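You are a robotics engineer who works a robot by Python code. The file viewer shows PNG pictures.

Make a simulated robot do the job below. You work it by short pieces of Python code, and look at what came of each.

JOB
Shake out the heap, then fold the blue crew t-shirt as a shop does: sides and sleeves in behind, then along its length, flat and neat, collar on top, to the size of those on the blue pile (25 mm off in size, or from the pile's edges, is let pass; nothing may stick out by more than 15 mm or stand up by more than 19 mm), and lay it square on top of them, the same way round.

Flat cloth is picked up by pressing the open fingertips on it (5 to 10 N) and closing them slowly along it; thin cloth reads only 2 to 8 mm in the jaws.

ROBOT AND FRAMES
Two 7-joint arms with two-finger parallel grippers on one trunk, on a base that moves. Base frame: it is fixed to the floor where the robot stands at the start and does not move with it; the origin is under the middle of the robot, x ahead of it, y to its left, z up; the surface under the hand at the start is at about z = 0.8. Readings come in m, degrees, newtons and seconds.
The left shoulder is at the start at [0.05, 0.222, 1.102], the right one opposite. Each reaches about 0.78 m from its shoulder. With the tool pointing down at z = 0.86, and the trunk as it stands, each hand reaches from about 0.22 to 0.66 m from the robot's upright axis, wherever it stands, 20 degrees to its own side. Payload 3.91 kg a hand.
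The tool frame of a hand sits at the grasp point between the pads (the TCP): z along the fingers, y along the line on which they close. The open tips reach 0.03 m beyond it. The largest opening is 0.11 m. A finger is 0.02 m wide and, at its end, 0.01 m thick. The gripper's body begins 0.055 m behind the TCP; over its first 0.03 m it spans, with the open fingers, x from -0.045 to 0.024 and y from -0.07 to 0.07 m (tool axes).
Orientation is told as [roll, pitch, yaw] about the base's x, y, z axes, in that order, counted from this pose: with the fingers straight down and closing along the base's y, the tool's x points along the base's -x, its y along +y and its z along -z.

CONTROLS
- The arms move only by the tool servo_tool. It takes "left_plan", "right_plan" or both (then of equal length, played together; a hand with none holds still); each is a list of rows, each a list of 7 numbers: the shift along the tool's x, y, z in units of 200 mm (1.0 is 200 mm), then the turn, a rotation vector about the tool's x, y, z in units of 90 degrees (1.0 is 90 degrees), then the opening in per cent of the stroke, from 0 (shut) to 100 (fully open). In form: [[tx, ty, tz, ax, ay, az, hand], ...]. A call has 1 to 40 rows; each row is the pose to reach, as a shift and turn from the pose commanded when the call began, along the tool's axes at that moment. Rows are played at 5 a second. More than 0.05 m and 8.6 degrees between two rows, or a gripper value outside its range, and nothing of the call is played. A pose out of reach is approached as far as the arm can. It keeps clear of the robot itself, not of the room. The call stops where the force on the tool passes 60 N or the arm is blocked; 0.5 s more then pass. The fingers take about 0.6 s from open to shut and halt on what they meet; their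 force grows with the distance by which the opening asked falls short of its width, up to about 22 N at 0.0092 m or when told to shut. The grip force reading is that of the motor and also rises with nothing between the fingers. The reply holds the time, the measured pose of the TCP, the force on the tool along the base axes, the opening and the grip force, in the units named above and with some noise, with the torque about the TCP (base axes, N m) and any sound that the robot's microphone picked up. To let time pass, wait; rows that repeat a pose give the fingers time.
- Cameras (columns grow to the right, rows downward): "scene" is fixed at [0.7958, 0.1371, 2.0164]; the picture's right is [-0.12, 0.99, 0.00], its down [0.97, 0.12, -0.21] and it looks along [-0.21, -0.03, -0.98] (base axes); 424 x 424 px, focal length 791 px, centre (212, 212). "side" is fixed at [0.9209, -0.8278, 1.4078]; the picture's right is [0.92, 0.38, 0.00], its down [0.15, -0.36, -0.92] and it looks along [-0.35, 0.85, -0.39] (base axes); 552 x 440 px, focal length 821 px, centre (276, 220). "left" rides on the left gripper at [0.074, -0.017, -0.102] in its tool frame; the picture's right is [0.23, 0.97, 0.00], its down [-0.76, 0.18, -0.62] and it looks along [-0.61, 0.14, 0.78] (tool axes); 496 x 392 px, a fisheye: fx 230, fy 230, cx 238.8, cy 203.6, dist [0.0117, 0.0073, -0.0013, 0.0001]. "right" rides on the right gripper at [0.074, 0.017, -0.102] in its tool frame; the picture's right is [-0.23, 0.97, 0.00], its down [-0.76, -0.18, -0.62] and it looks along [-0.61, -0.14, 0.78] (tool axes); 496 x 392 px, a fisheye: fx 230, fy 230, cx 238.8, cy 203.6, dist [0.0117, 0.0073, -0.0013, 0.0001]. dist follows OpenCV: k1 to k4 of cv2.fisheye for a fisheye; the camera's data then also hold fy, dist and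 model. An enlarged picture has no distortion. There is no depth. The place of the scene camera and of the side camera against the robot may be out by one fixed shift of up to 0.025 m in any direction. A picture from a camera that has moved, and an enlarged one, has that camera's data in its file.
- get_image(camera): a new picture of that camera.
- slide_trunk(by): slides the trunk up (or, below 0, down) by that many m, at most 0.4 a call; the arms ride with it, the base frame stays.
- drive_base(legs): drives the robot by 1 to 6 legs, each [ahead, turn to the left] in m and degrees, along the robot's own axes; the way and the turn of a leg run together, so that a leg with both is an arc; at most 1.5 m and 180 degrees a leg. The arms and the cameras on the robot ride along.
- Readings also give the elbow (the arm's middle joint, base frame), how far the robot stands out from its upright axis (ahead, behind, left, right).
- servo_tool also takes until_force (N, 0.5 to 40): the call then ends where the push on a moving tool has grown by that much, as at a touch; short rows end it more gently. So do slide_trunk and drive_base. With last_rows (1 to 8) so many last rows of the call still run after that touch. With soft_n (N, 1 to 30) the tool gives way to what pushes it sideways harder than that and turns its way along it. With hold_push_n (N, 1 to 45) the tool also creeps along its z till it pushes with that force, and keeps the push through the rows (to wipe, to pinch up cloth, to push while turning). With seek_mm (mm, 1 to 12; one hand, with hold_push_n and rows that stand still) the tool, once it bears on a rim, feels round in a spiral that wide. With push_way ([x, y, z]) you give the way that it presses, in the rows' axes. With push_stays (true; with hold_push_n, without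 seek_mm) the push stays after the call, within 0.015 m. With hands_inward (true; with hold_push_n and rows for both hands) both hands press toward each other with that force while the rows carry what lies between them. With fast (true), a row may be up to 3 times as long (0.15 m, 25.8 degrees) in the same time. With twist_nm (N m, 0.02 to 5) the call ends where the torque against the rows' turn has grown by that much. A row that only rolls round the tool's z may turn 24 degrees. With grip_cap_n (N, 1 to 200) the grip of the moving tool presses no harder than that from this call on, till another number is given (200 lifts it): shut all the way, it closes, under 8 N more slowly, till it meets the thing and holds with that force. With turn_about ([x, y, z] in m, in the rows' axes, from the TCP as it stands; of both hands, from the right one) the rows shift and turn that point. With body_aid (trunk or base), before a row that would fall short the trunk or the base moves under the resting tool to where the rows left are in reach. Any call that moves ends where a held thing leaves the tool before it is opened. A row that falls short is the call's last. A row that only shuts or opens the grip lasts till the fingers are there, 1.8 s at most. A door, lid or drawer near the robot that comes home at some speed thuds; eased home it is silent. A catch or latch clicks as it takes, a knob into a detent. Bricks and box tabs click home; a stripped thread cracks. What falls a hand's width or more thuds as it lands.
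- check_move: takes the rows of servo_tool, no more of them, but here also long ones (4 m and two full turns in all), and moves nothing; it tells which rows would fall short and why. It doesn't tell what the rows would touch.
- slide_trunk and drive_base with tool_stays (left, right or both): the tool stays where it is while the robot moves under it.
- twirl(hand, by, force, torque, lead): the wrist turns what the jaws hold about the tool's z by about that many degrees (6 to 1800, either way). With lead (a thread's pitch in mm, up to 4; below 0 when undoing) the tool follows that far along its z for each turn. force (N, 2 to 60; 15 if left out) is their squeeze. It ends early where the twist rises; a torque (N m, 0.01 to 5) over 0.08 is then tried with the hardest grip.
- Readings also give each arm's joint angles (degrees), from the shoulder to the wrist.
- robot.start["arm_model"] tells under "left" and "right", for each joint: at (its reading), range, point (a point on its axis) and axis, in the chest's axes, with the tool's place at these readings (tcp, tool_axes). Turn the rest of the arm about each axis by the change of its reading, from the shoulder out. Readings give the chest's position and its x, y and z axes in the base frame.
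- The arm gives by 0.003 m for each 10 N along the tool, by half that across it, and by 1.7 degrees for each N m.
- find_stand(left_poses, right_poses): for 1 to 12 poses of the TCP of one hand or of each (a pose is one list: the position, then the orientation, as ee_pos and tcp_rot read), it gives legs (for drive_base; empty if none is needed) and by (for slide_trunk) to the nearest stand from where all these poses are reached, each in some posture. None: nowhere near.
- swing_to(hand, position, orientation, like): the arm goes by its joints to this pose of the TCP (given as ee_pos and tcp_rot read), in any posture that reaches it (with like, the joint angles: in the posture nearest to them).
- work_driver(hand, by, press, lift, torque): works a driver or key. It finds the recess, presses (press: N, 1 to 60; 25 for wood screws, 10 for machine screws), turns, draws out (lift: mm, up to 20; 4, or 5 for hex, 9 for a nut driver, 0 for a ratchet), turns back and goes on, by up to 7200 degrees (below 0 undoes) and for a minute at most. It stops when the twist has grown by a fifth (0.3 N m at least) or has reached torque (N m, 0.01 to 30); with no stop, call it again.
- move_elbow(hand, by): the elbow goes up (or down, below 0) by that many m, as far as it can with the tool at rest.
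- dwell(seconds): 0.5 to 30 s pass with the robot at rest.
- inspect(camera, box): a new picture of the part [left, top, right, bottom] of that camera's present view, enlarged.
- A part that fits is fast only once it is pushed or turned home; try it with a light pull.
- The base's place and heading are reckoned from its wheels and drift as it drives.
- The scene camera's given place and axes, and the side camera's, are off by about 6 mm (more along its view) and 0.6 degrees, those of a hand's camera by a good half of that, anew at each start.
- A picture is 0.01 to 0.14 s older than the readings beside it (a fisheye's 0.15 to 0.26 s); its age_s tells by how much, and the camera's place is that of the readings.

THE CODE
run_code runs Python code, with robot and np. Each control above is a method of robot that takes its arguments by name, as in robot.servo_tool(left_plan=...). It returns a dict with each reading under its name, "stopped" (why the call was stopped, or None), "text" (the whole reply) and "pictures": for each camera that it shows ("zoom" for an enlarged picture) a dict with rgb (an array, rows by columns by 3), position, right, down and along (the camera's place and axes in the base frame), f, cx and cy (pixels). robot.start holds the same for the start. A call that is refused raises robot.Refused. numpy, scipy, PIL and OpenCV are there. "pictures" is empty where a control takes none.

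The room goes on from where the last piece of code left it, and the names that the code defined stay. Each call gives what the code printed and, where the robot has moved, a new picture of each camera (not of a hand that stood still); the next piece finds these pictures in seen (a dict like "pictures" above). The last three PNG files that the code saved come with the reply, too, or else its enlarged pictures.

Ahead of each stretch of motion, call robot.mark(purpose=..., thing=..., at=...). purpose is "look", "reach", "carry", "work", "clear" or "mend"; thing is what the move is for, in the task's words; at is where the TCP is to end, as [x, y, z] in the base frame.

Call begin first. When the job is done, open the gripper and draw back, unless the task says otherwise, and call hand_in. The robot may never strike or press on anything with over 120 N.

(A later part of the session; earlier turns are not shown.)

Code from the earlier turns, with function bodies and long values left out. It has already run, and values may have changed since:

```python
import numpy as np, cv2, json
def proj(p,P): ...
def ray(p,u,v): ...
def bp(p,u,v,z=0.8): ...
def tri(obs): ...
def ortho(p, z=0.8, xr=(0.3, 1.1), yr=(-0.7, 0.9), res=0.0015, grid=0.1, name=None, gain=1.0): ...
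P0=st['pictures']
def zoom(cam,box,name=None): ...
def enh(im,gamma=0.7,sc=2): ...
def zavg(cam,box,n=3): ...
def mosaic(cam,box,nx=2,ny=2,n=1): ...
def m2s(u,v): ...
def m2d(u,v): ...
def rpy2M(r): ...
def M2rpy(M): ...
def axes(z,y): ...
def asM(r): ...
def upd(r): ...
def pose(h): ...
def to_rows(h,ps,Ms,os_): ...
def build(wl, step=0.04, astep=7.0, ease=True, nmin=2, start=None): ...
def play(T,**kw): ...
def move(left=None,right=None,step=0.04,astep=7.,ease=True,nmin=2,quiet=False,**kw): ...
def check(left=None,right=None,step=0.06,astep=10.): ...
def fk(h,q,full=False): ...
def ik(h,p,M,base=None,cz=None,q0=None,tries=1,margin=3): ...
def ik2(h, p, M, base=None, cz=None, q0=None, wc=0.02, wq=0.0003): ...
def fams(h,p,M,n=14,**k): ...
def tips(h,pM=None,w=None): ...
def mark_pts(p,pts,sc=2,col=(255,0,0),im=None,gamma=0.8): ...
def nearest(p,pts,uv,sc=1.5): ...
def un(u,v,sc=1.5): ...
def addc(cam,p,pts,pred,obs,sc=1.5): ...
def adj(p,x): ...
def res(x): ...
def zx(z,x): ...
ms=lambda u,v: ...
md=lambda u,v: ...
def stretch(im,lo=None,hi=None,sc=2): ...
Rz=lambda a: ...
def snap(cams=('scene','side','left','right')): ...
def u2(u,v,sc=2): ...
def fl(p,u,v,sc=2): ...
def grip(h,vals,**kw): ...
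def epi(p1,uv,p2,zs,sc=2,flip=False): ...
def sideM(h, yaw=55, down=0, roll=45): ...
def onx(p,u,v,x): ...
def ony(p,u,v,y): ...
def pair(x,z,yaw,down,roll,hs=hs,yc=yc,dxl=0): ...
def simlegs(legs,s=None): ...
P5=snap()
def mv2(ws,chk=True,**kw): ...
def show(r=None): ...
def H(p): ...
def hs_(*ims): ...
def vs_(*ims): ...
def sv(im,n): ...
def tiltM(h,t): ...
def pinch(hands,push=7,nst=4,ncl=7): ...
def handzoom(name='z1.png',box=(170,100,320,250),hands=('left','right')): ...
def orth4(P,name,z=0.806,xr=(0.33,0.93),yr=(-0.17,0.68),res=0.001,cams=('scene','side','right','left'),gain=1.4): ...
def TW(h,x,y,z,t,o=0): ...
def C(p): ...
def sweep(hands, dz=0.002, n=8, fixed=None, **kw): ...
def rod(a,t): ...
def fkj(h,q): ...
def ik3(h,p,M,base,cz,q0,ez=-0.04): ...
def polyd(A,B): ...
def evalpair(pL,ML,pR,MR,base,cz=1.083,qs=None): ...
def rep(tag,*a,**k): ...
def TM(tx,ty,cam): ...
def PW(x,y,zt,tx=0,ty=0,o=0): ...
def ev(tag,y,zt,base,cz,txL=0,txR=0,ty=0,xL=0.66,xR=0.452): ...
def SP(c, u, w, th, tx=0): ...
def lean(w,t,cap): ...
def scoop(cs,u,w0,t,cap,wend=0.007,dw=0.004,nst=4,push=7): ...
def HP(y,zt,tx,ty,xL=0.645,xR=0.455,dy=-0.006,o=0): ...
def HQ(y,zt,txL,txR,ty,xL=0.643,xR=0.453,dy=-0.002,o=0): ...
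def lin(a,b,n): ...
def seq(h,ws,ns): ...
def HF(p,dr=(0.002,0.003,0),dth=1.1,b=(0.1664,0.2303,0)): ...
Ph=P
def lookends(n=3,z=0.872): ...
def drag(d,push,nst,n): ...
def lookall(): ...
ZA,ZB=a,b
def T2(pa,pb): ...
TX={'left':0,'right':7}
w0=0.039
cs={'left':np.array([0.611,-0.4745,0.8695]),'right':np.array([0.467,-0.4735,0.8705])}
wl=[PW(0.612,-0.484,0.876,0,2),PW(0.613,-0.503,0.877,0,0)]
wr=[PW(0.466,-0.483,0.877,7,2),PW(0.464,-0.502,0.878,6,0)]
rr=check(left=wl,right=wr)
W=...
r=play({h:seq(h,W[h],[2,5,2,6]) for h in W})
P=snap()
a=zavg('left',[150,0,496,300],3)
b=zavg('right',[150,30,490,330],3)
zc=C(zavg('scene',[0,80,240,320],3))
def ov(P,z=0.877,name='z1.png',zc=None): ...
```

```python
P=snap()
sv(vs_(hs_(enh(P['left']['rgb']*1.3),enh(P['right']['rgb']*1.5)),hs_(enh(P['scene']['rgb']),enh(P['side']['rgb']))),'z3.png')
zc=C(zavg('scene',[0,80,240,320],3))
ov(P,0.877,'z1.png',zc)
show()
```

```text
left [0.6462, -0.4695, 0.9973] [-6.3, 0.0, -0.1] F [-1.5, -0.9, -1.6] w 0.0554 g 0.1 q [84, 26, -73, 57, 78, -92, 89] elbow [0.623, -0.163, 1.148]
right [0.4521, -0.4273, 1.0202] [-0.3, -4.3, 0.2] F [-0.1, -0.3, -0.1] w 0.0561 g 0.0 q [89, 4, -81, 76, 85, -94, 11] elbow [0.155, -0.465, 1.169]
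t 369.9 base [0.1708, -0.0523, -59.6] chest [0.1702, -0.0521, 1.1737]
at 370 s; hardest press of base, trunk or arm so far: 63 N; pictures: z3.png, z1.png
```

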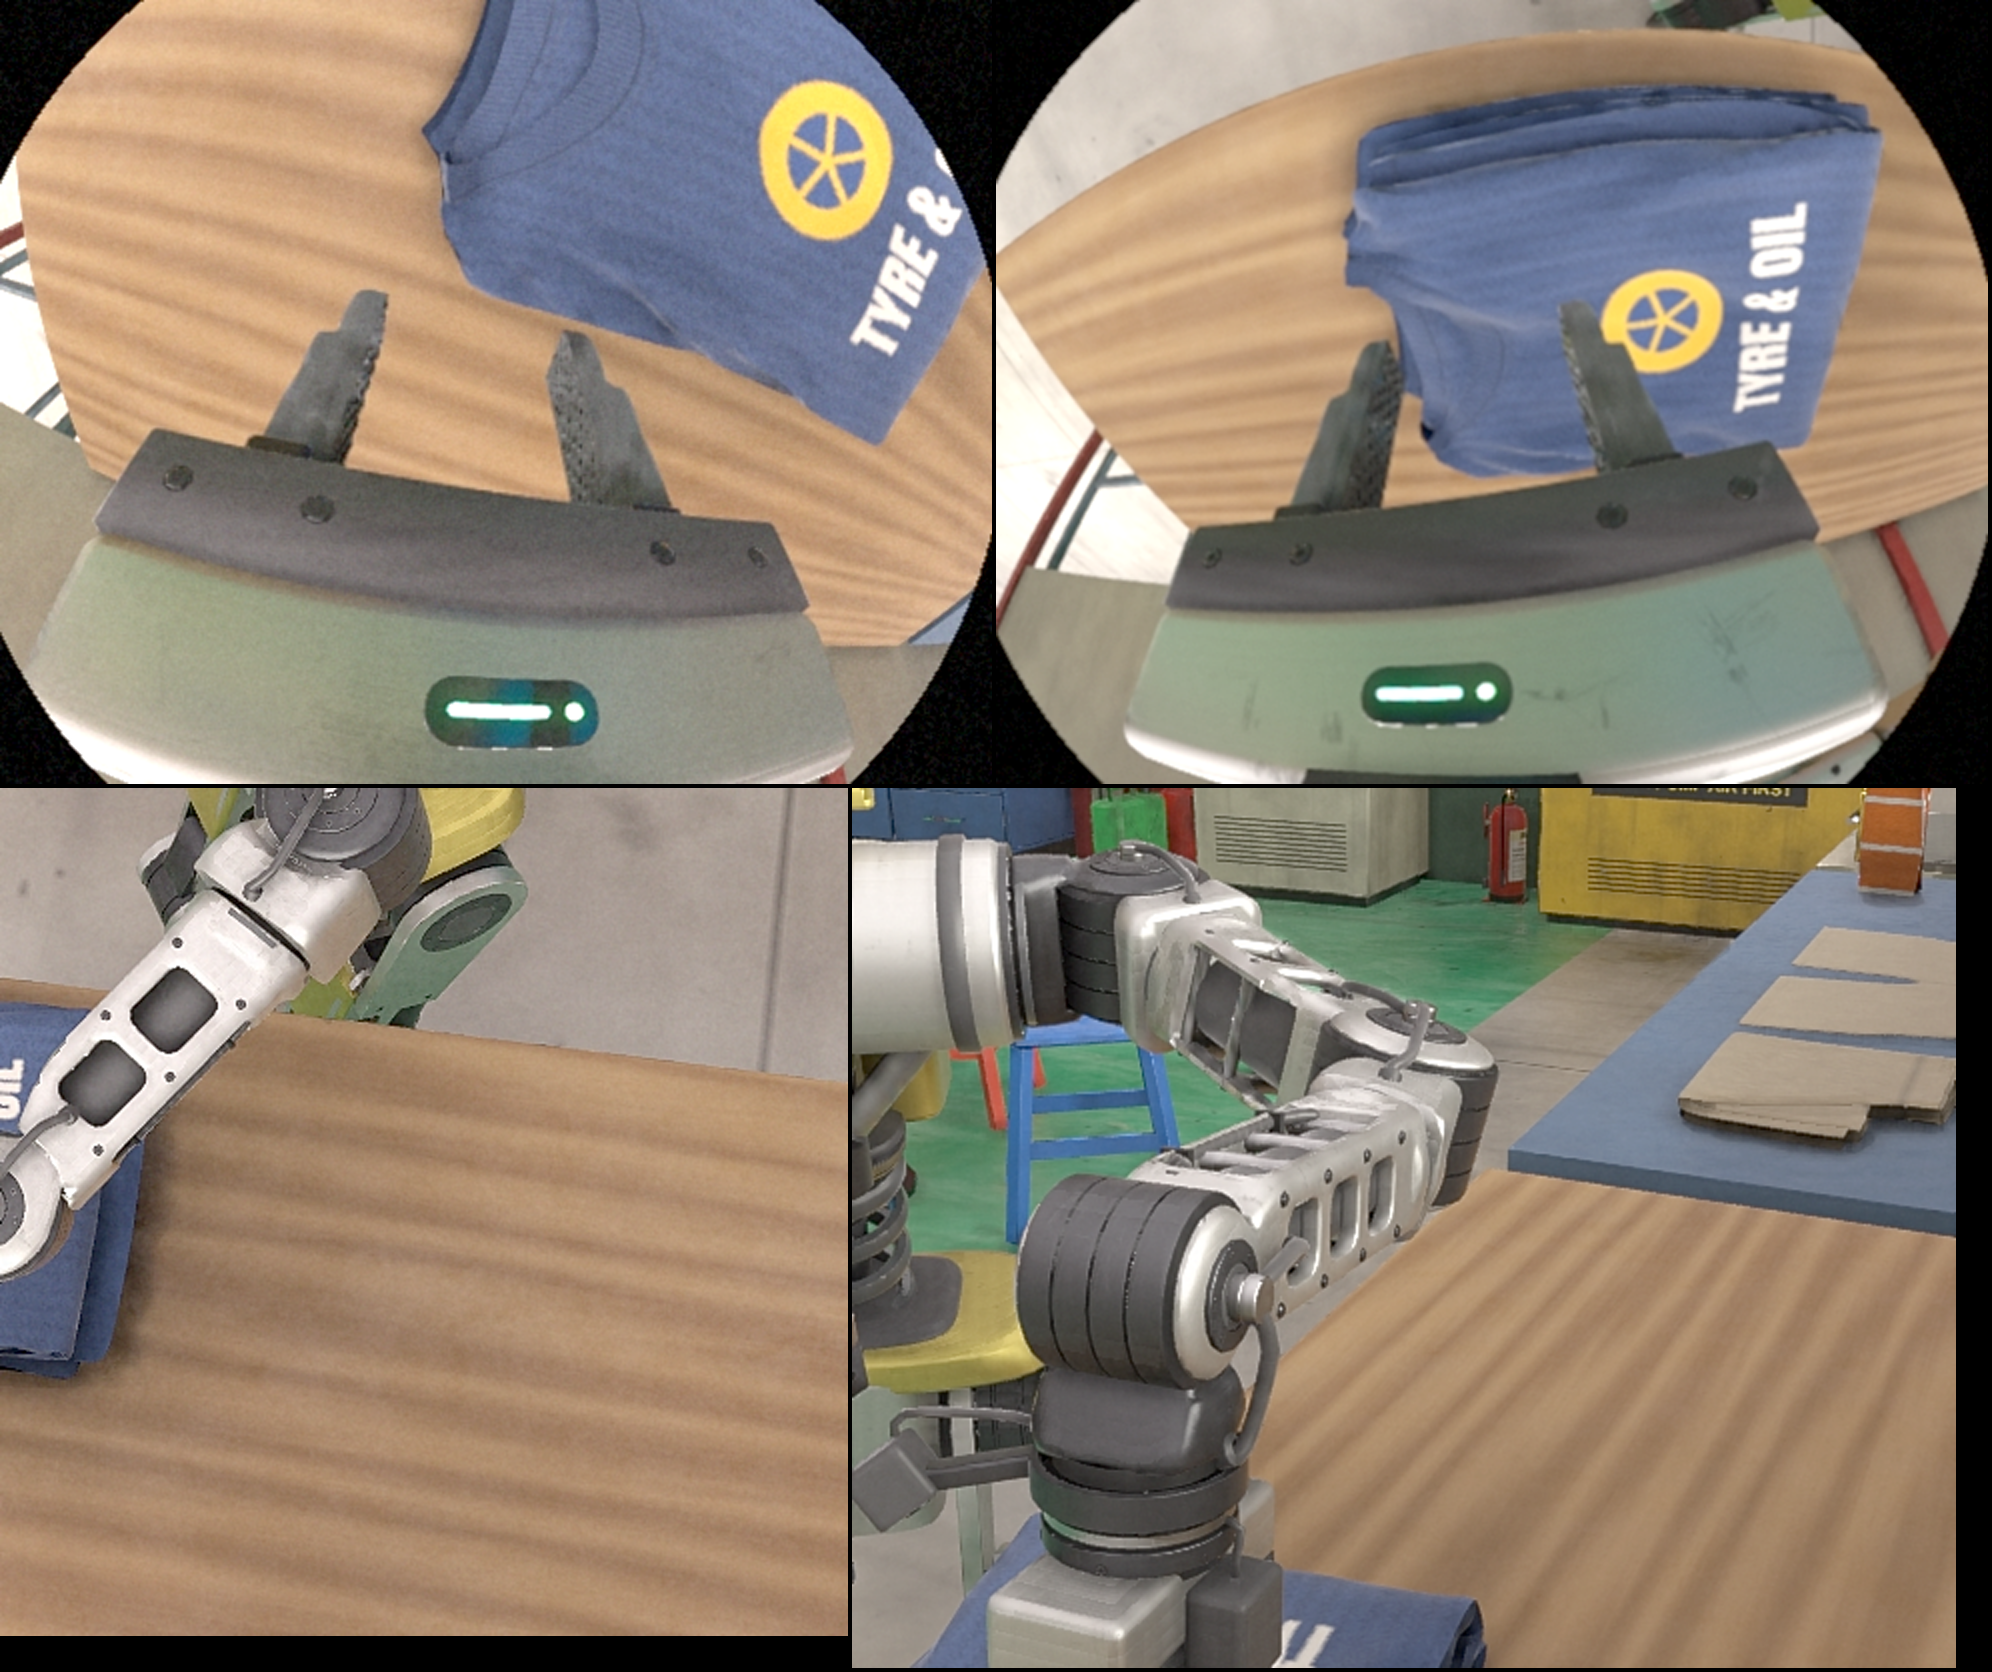

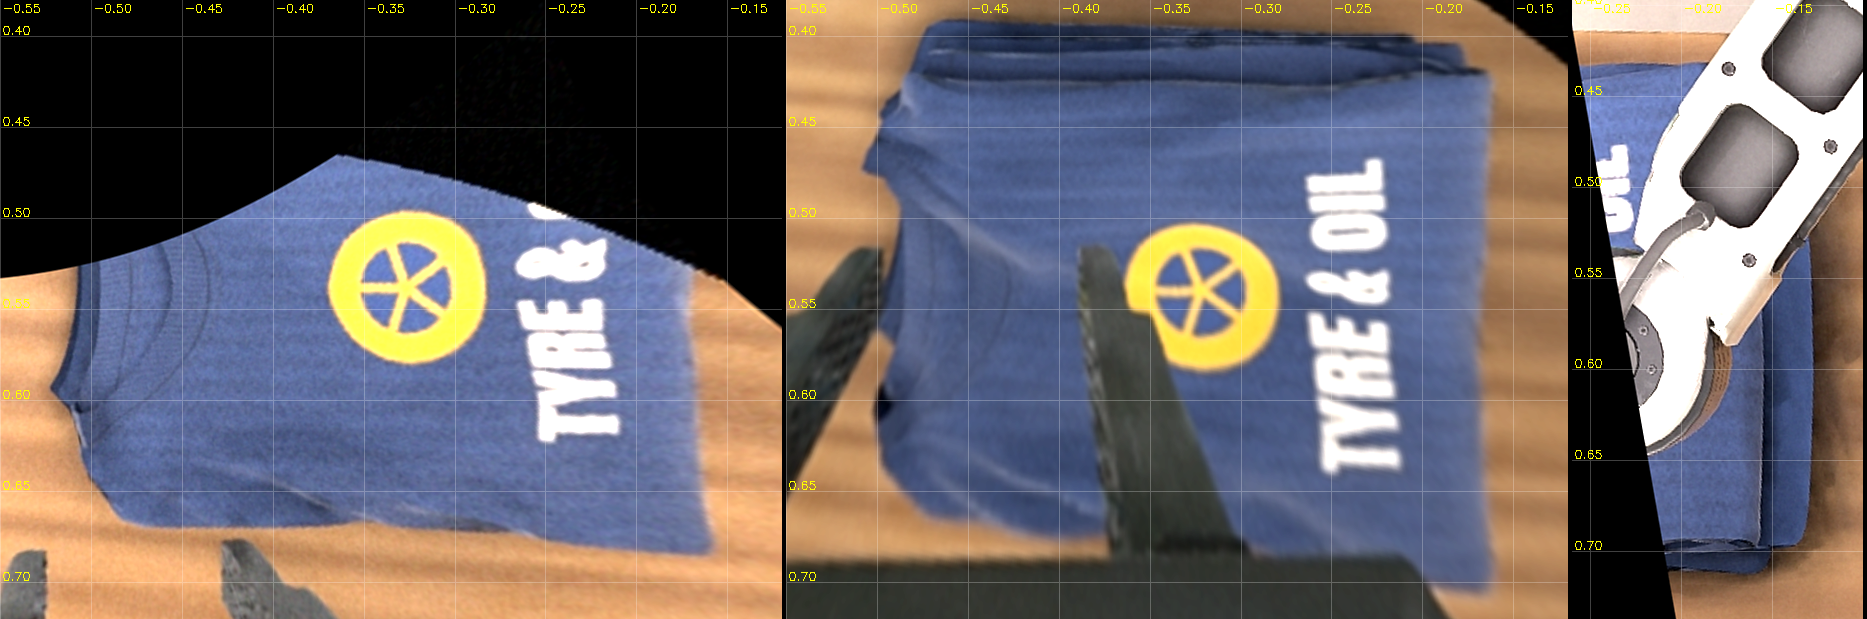

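```python
a=zavg('side',[200,350,360,440],4); b=zavg('scene',[0,200,120,320],4)
c=zavg('right',[160,20,460,260],4); d=zavg('left',[190,0,496,240],4)
print(a['rgb'].shape,b['rgb'].shape,c['rgb'].shape,d['rgb'].shape)
sv(hs_(enh(a['rgb']*1.3),enh(b['rgb']*1.3)),'z1.png')
sv(enh(c['rgb']*1.5,0.8,3),'z2.png'); sv(enh(d['rgb']*1.3,0.8,3),'z3.png')
```

```text
(440, 552, 3) (424, 424, 3) (496, 496, 3) (496, 496, 3)
at 370 s; hardest press of base, trunk or arm so far: 63 N; pictures: z1.png, z2.png, z3.png
```

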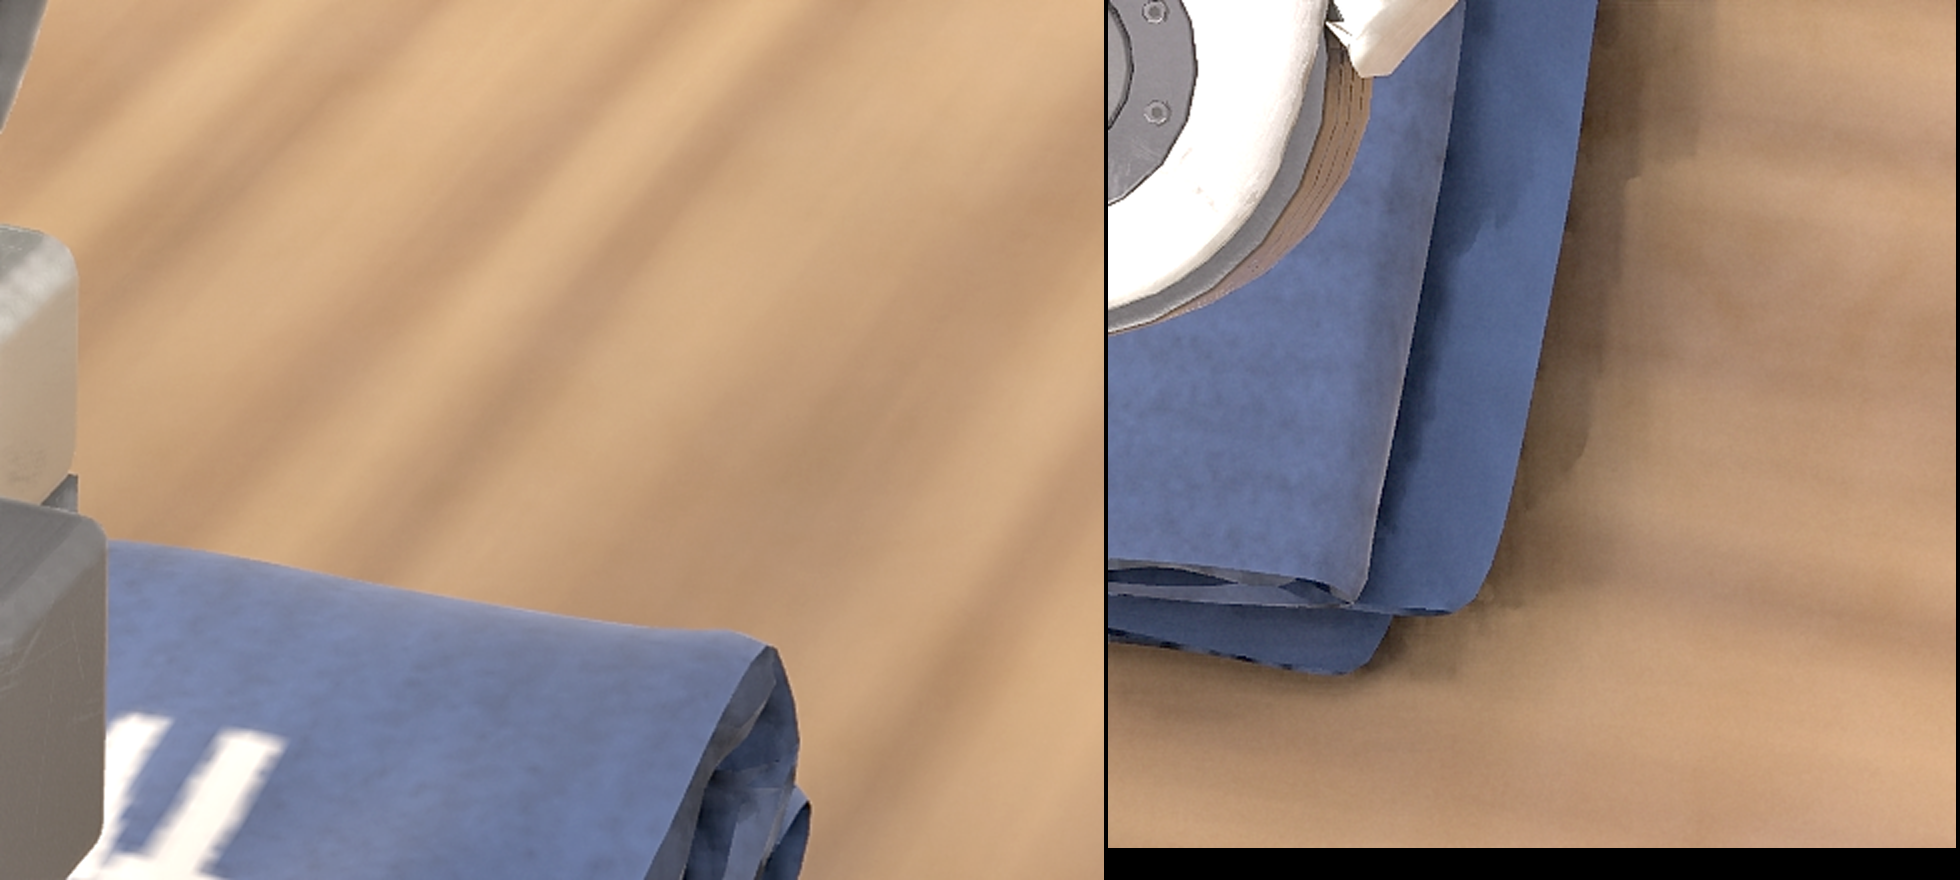

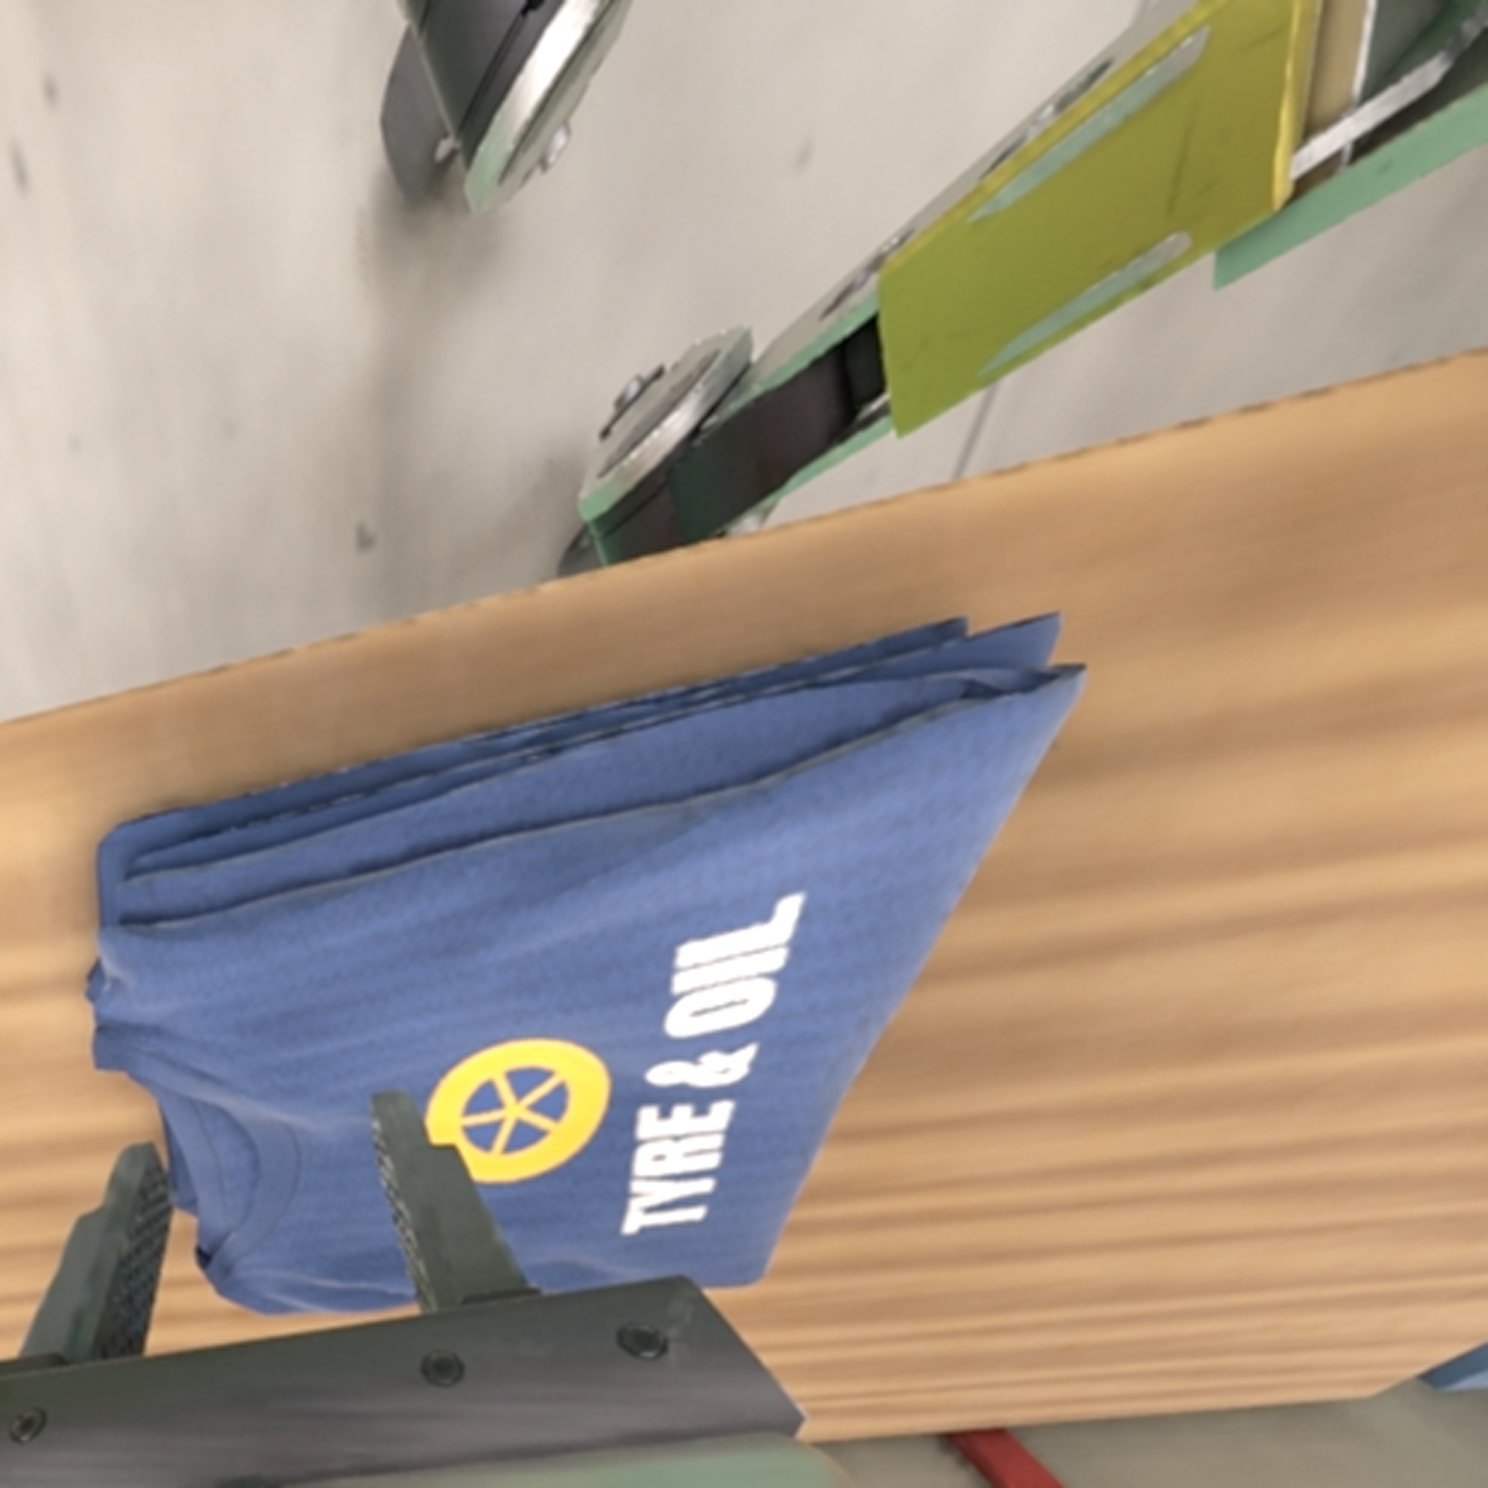

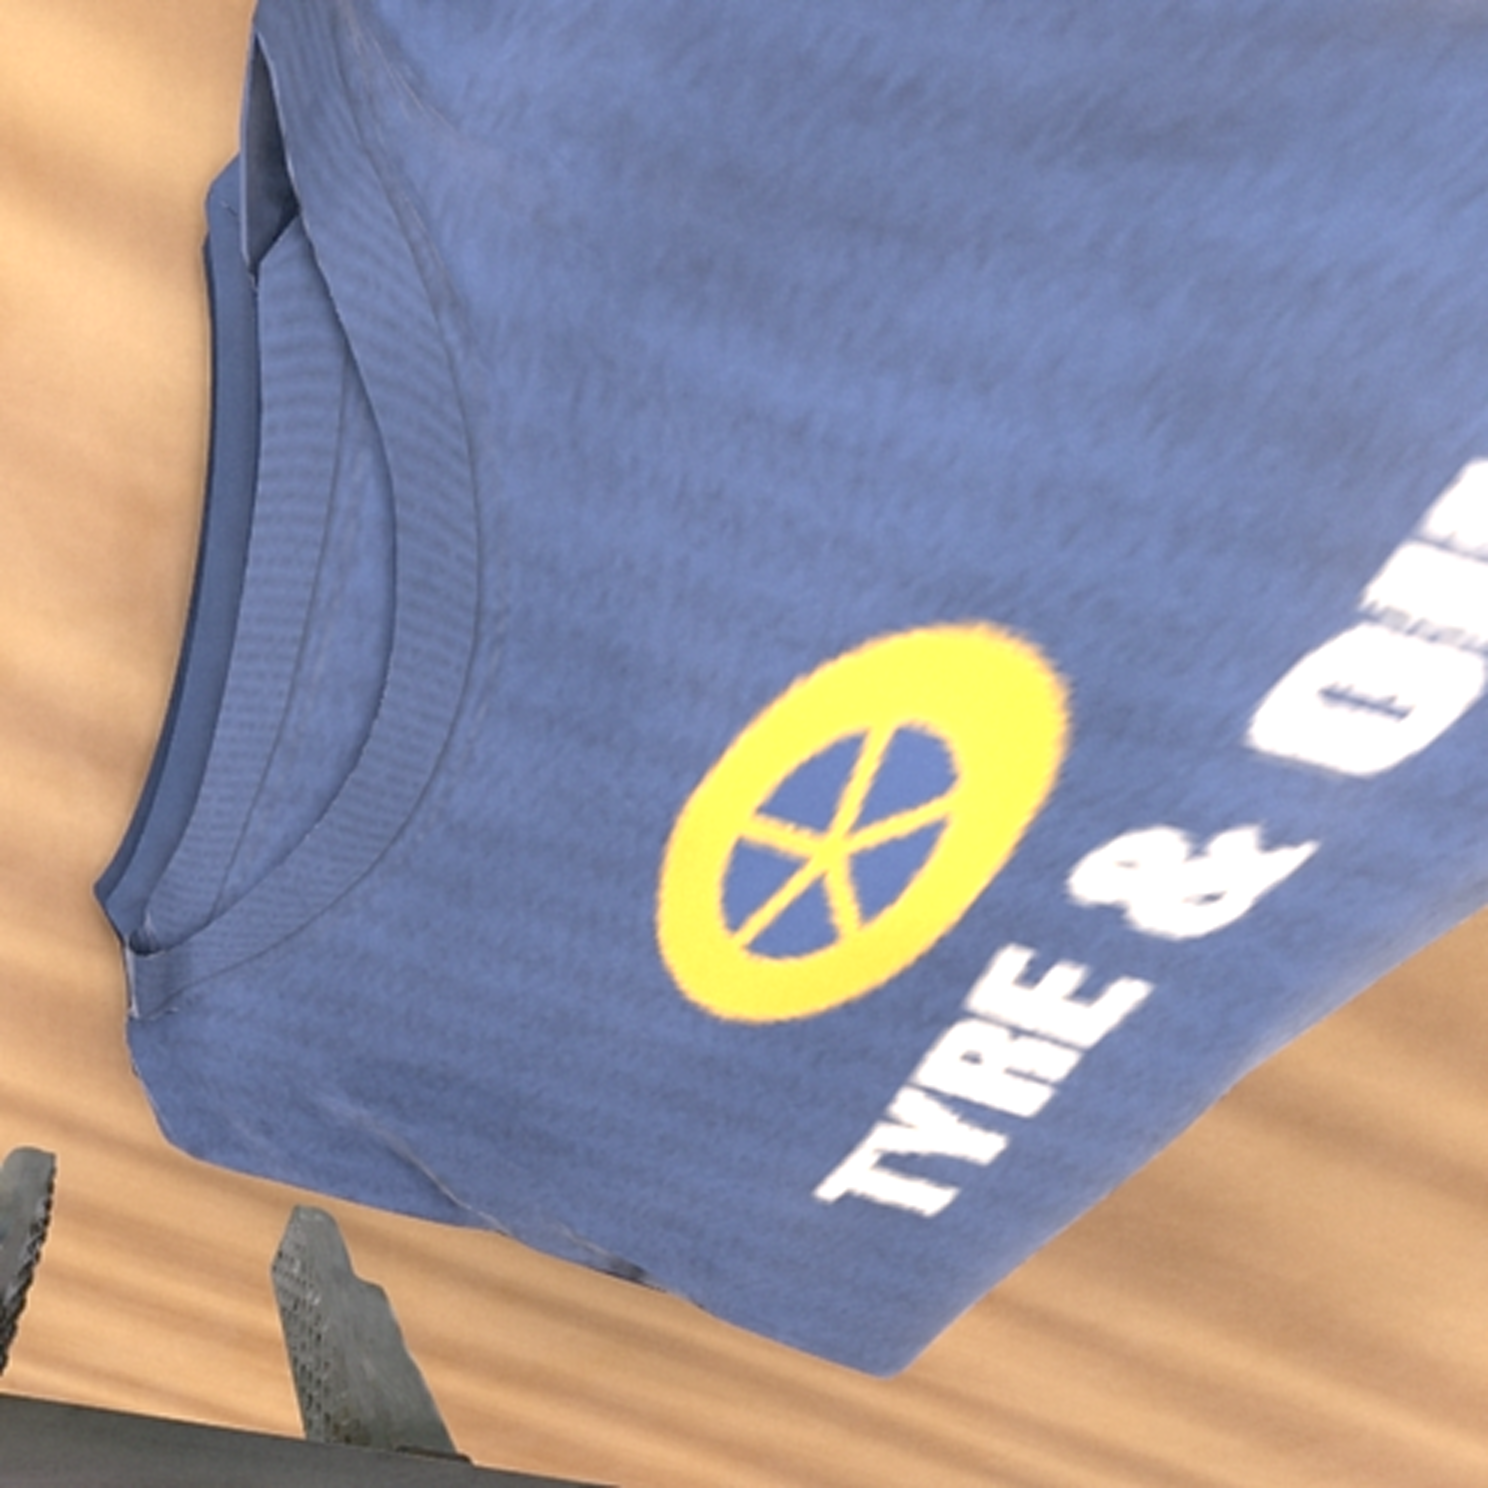

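```python
def isp(v): return isinstance(v,dict) and 'rgb' in v
L=[]
for k,v in list(globals().items()):
    if k.startswith('_'): continue
    if isp(v): L.append((k,np.round(v['position'],3).tolist(),v['rgb'].shape[:2]))
    elif isinstance(v,dict) and len(v) and all(isp(x) for x in v.values()): L.append((k,{c:np.round(x['position'],3).tolist() for c,x in v.items() if c in('left','right')}))
for l in L: print(l)
```

```text
('seen', {'right': [0.37, -0.41, 1.116], 'left': [0.572, -0.476, 1.1]})
('c', [0.37, -0.41, 1.116], (496, 496))
('P0', {'right': [0.313, -0.095, 1.188], 'left': [0.313, 0.237, 1.161]})
('a', [0.921, -0.828, 1.408], (440, 552))
('b', [0.796, 0.137, 2.016], (424, 424))
('z1', [0.796, 0.137, 2.016], (424, 424))
('z2', [0.538, 0.578, 1.031], (496, 496))
('z3', [0.313, -0.095, 1.188], (496, 496))
('z', [0.926, -0.83, 1.401], (440, 552))
('S', [0.796, 0.137, 2.016], (424, 424))
('D', [0.921, -0.828, 1.408], (440, 552))
('Rr', [0.313, -0.095, 1.188], (392, 496))
('P1', {'right': [0.313, -0.095, 1.188], 'left': [0.485, 0.006, 1.112]})
('a2', [0.921, -0.828, 1.408], (440, 552))
('P2', {'right': [0.314, -0.095, 1.308], 'left': [0.454, 0.226, 1.716]})
('c2', [0.454, 0.226, 1.716], (496, 496))
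('PR1', [0.314, -0.095, 1.308], (392, 496))
('S2', [0.798, 0.125, 2.019], (424, 424))
('D2', [0.926, -0.83, 1.401], (440, 552))
('cA', [0.372, -0.192, 0.981], (496, 496))
('cB', [0.372, -0.192, 0.981], (496, 496))
('d1', [0.921, -0.828, 1.408], (440, 552))
('d2', [0.926, -0.83, 1.401], (440, 552))
('d3', [0.372, -0.192, 0.981], (496, 496))
('P3', {'left': [0.531, 0.265, 1.627], 'right': [0.396, -0.204, 0.91]})
('dA', [0.926, -0.83, 1.401], (440, 552))
('sA', [0.798, 0.125, 2.019], (424, 424))
('rA', [0.396, -0.204, 0.91], (496, 496))
('zz', [0.926, -0.83, 1.401], (440, 552))
('P4', {'left': [0.394, 0.437, 1.058], 'right': [0.388, -0.086, 1.63]})
('lA', [0.362, 0.273, 0.984], (496, 496))
('l2', [0.356, 0.199, 1.056], (496, 496))
('l3', [0.394, 0.437, 1.057], (496, 496))
('d', [0.572, -0.476, 1.1], (496, 496))
('lA0', [0.394, 0.437, 1.058], (496, 496))
('P5', {'left': [0.399, 0.384, 1.414], 'right': [0.4, -0.38, 1.414]})
('S5', [0.798, 0.125, 2.019], (424, 424))
('D5', [0.926, -0.83, 1.401], (440, 552))
('Dc', [0.926, -0.83, 1.401], (440, 552))
('D6', [0.926, -0.83, 1.401], (440, 552))
('P6', {'left': [0.563, 0.599, 1.061], 'right': [0.561, -0.137, 1.079]})
('sz', [0.798, 0.125, 2.019], (424, 424))
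('dz', [0.926, -0.83, 1.401], (440, 552))
('P7', {'left': [0.75, 0.611, 0.958], 'right': [0.75, -0.148, 0.957]})
('P8', {'left': [0.828, 0.646, 0.915], 'right': [0.789, -0.156, 0.914]})
('P9', {'left': [0.823, 0.584, 1.036], 'right': [0.562, -0.144, 1.07]})
('la', [0.481, 0.576, 1.085], (496, 496))
('P10', {'left': [0.413, 0.544, 1.032], 'right': [0.516, -0.124, 1.002]})
('ra', [0.518, -0.145, 1.048], (496, 496))
('P11', {'left': [0.24, 0.531, 1.08], 'right': [0.294, -0.121, 0.971]})
('P12', {'left': [0.624, 0.53, 0.954], 'right': [0.511, -0.122, 0.948]})
('P13', {'left': [0.735, 0.515, 1.003], 'right': [0.518, -0.145, 1.048]})
('P14', {'left': [0.523, 0.526, 0.962], 'right': [0.558, -0.13, 0.956]})
('da', [0.926, -0.83, 1.401], (440, 552))
('sa', [0.798, 0.126, 2.019], (424, 424))
('P15', {'left': [0.481, 0.576, 1.085], 'right': [0.517, -0.166, 1.084]})
('P', {'left': [0.572, -0.476, 1.1], 'right': [0.37, -0.41, 1.116]})
('Q', {'left': [0.481, 0.576, 1.085], 'right': [0.517, -0.166, 1.084]})
('zl', [0.487, 0.581, 1.085], (496, 496))
('zs', [0.926, -0.83, 1.401], (440, 552))
('zh', [0.798, 0.126, 2.019], (424, 424))
('zsd', [0.926, -0.83, 1.401], (440, 552))
('zr', [0.523, -0.161, 1.084], (496, 496))
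('PR2', [0.39, -0.049, 1.031], (496, 496))
('PR2f', [0.39, -0.049, 1.031], (392, 496))
('PR3', [0.349, -0.131, 1.168], (496, 496))
('PR3f', [0.349, -0.131, 1.168], (392, 496))
('PR4', [0.354, -0.167, 1.168], (496, 496))
('PL4', [0.545, -0.205, 1.176], (496, 496))
('PR5', [0.366, 0.132, 1.128], (496, 496))
('A3', [0.358, -0.124, 1.168], (496, 496))
('A4', [0.363, -0.16, 1.168], (496, 496))
('A5', [0.37, 0.139, 1.128], (496, 496))
('AL', [0.557, -0.191, 1.176], (496, 496))
('Ph', {'left': [0.542, 0.148, 1.211], 'right': [0.35, 0.136, 1.227]})
('zc', [0.798, 0.126, 2.019], (424, 424))
('ZA', [0.582, -0.48, 1.07], (496, 496))
('ZB', [0.38, -0.448, 1.064], (496, 496))
at 370 s; hardest press of base, trunk or arm so far: 63 N; pictures: none, as the robot has not moved
```

```python
xr,yr=(0.38,0.72),(-0.54,-0.14)
O1=np.array(ortho(ZB,0.872,xr,yr,0.00045,0.02,gain=1.8)); O2=np.array(ortho(c,0.872,xr,yr,0.00045,0.02,gain=1.8))
O3=np.array(ortho(ZA,0.872,xr,yr,0.00045,0.02,gain=1.5)); O4=np.array(ortho(d,0.872,xr,yr,0.00045,0.02,gain=1.5))
sv(vs_(hs_(O1,O2),hs_(O3,O4)),'z1.png')
sv(hs_(enh(ZB['rgb']*1.6),enh(ZA['rgb']*1.4)),'z2.png')
```

```text
at 370 s; hardest press of base, trunk or arm so far: 63 N; pictures: z1.png, z2.png
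```

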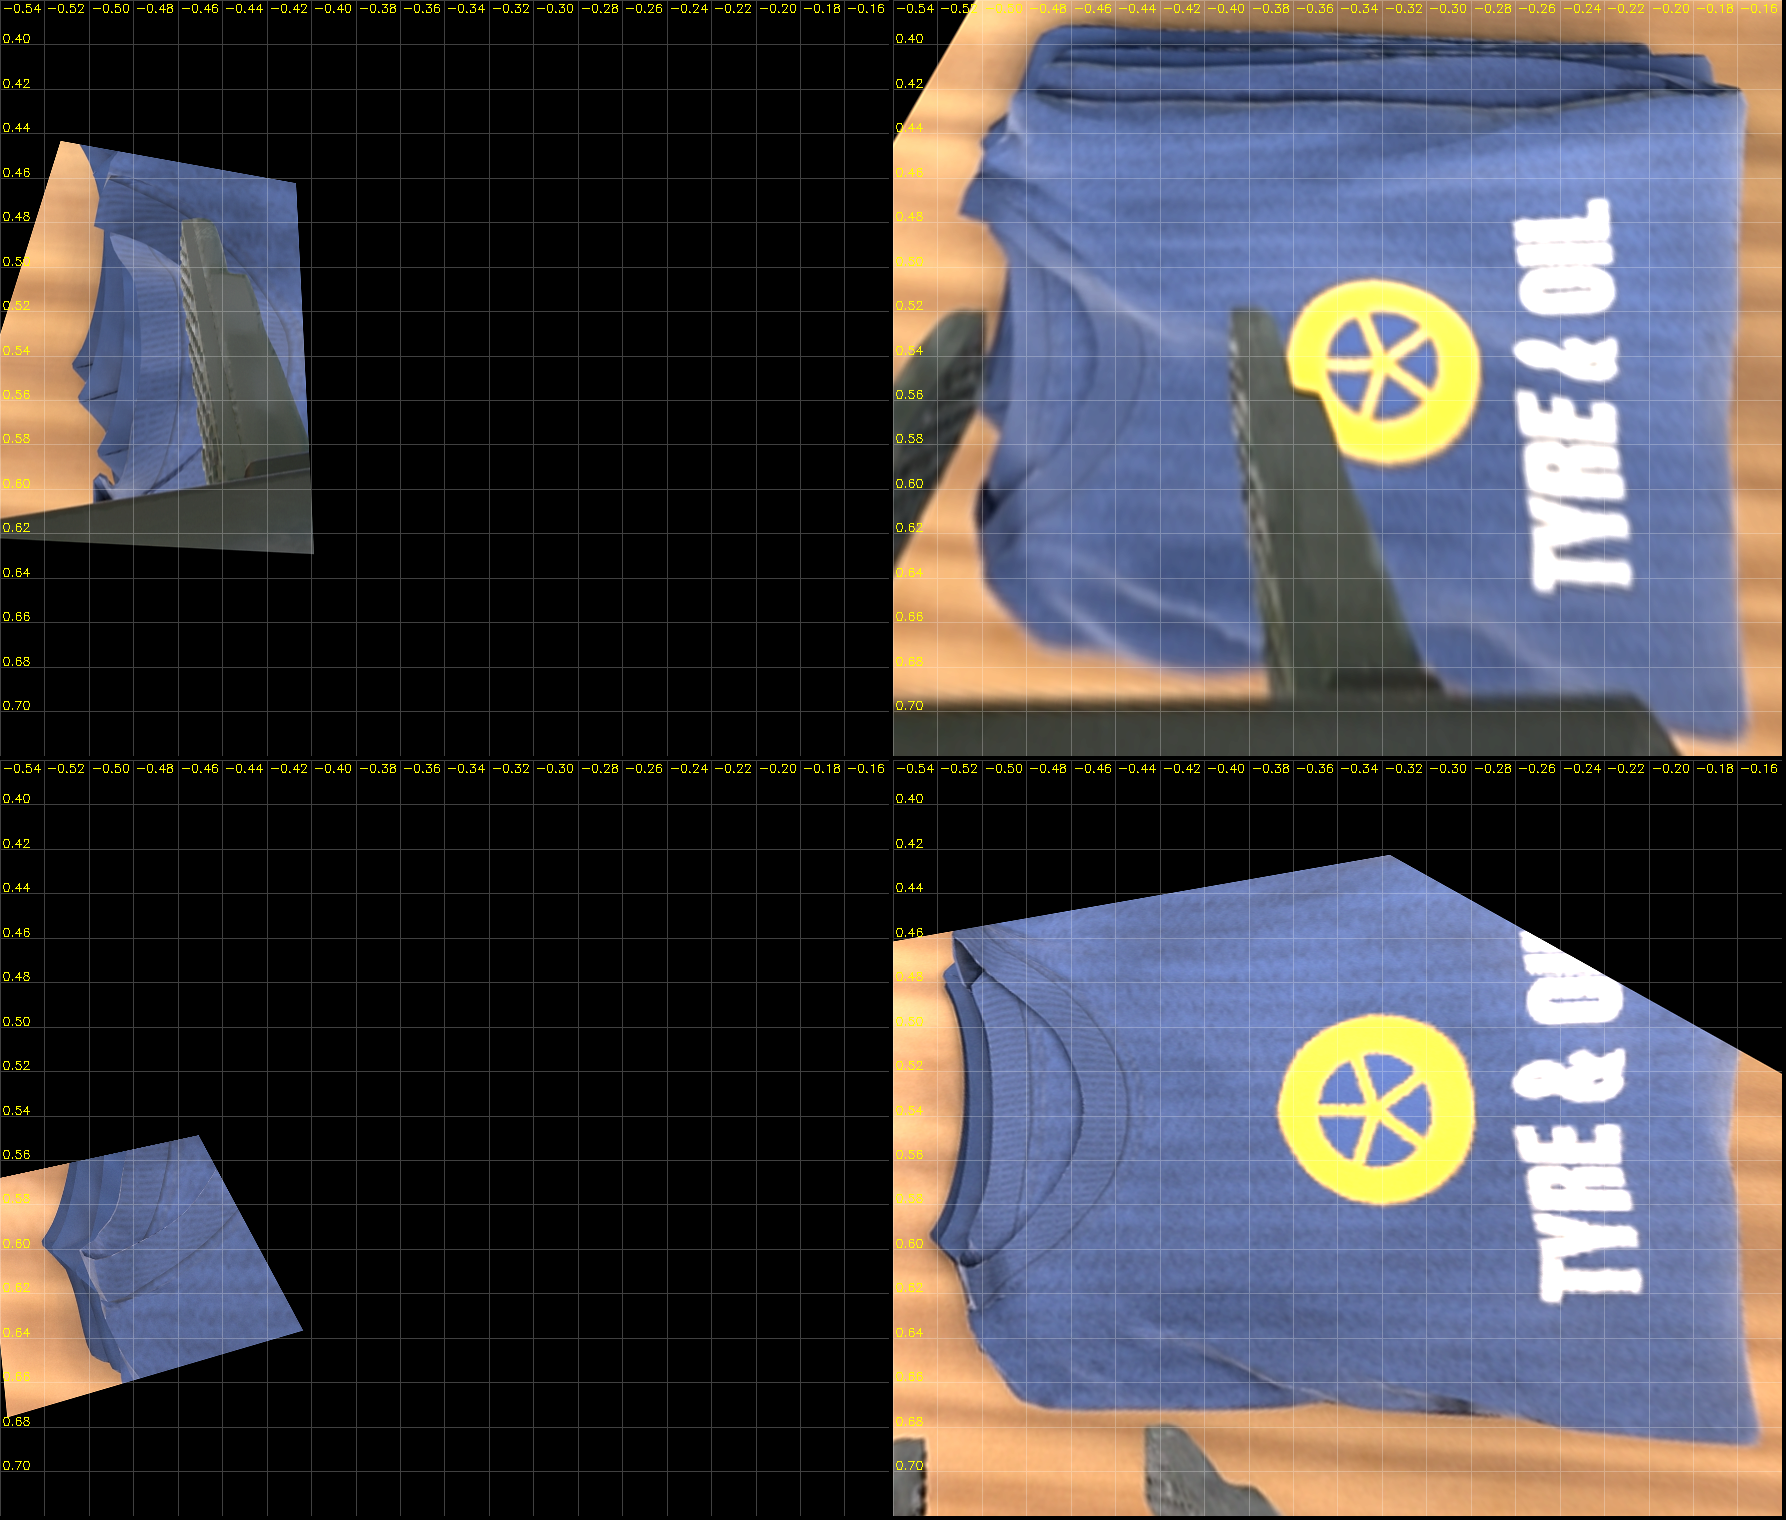

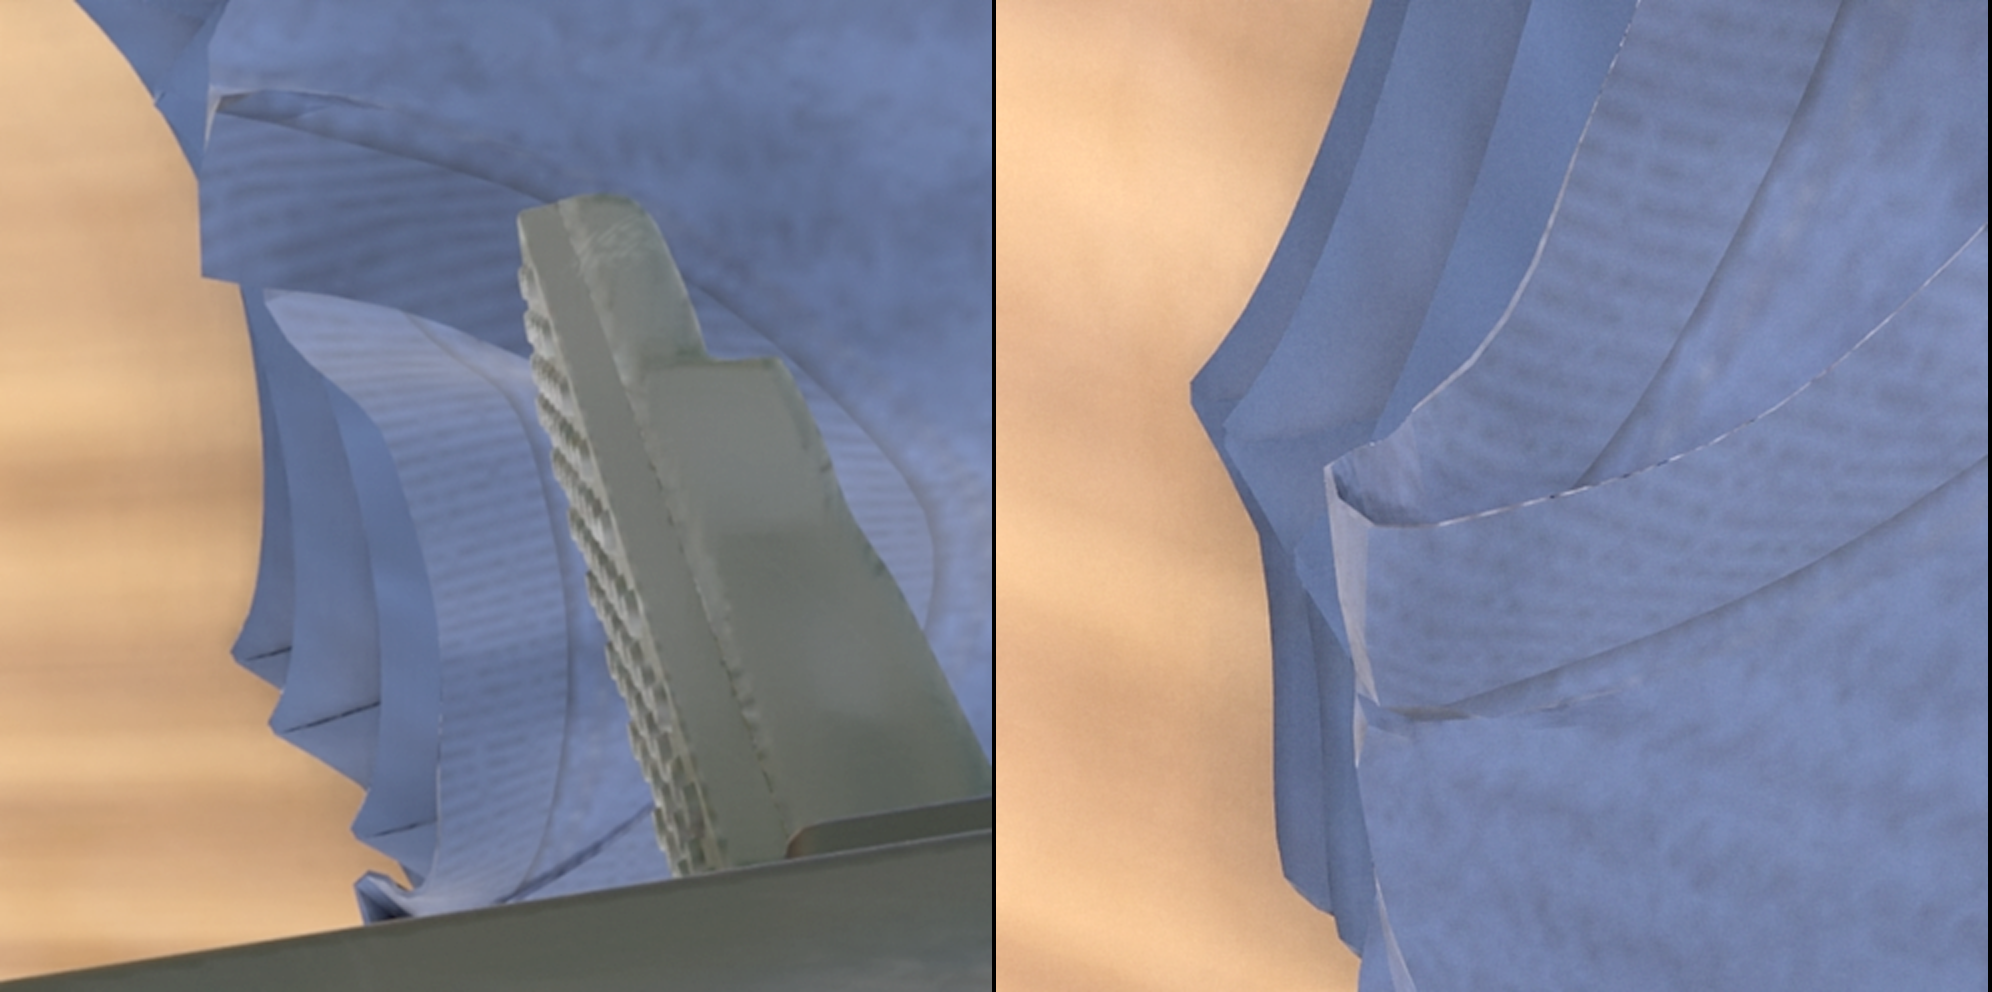

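```python
A=np.array(ortho(C(P0['scene']),0.855,(0.38,0.76),(-0.26,-0.08),0.0005,0.02,gain=1.5))
B=np.array(ortho(C(P5['scene']),0.855,(0.38,0.76),(-0.26,-0.08),0.0005,0.02,gain=1.5))
Cc=np.array(ortho(C(Ph['scene']),0.855,(0.38,0.76),(-0.26,-0.08),0.0005,0.02,gain=1.5)) if 'scene' in Ph else B*0
Dd=np.array(ortho(zc,0.855,(0.38,0.76),(-0.26,-0.08),0.0005,0.02,gain=1.5))
sv(hs_(A,B,Cc,Dd),'z1.png')
sv(hs_(enh(P0['side']['rgb'][250:,:300]*1.3,0.8,3),enh(P5['side']['rgb'][250:,:300]*1.3,0.8,3)),'z2.png')
```

```text
at 370 s; hardest press of base, trunk or arm so far: 63 N; pictures: z1.png, z2.png
```

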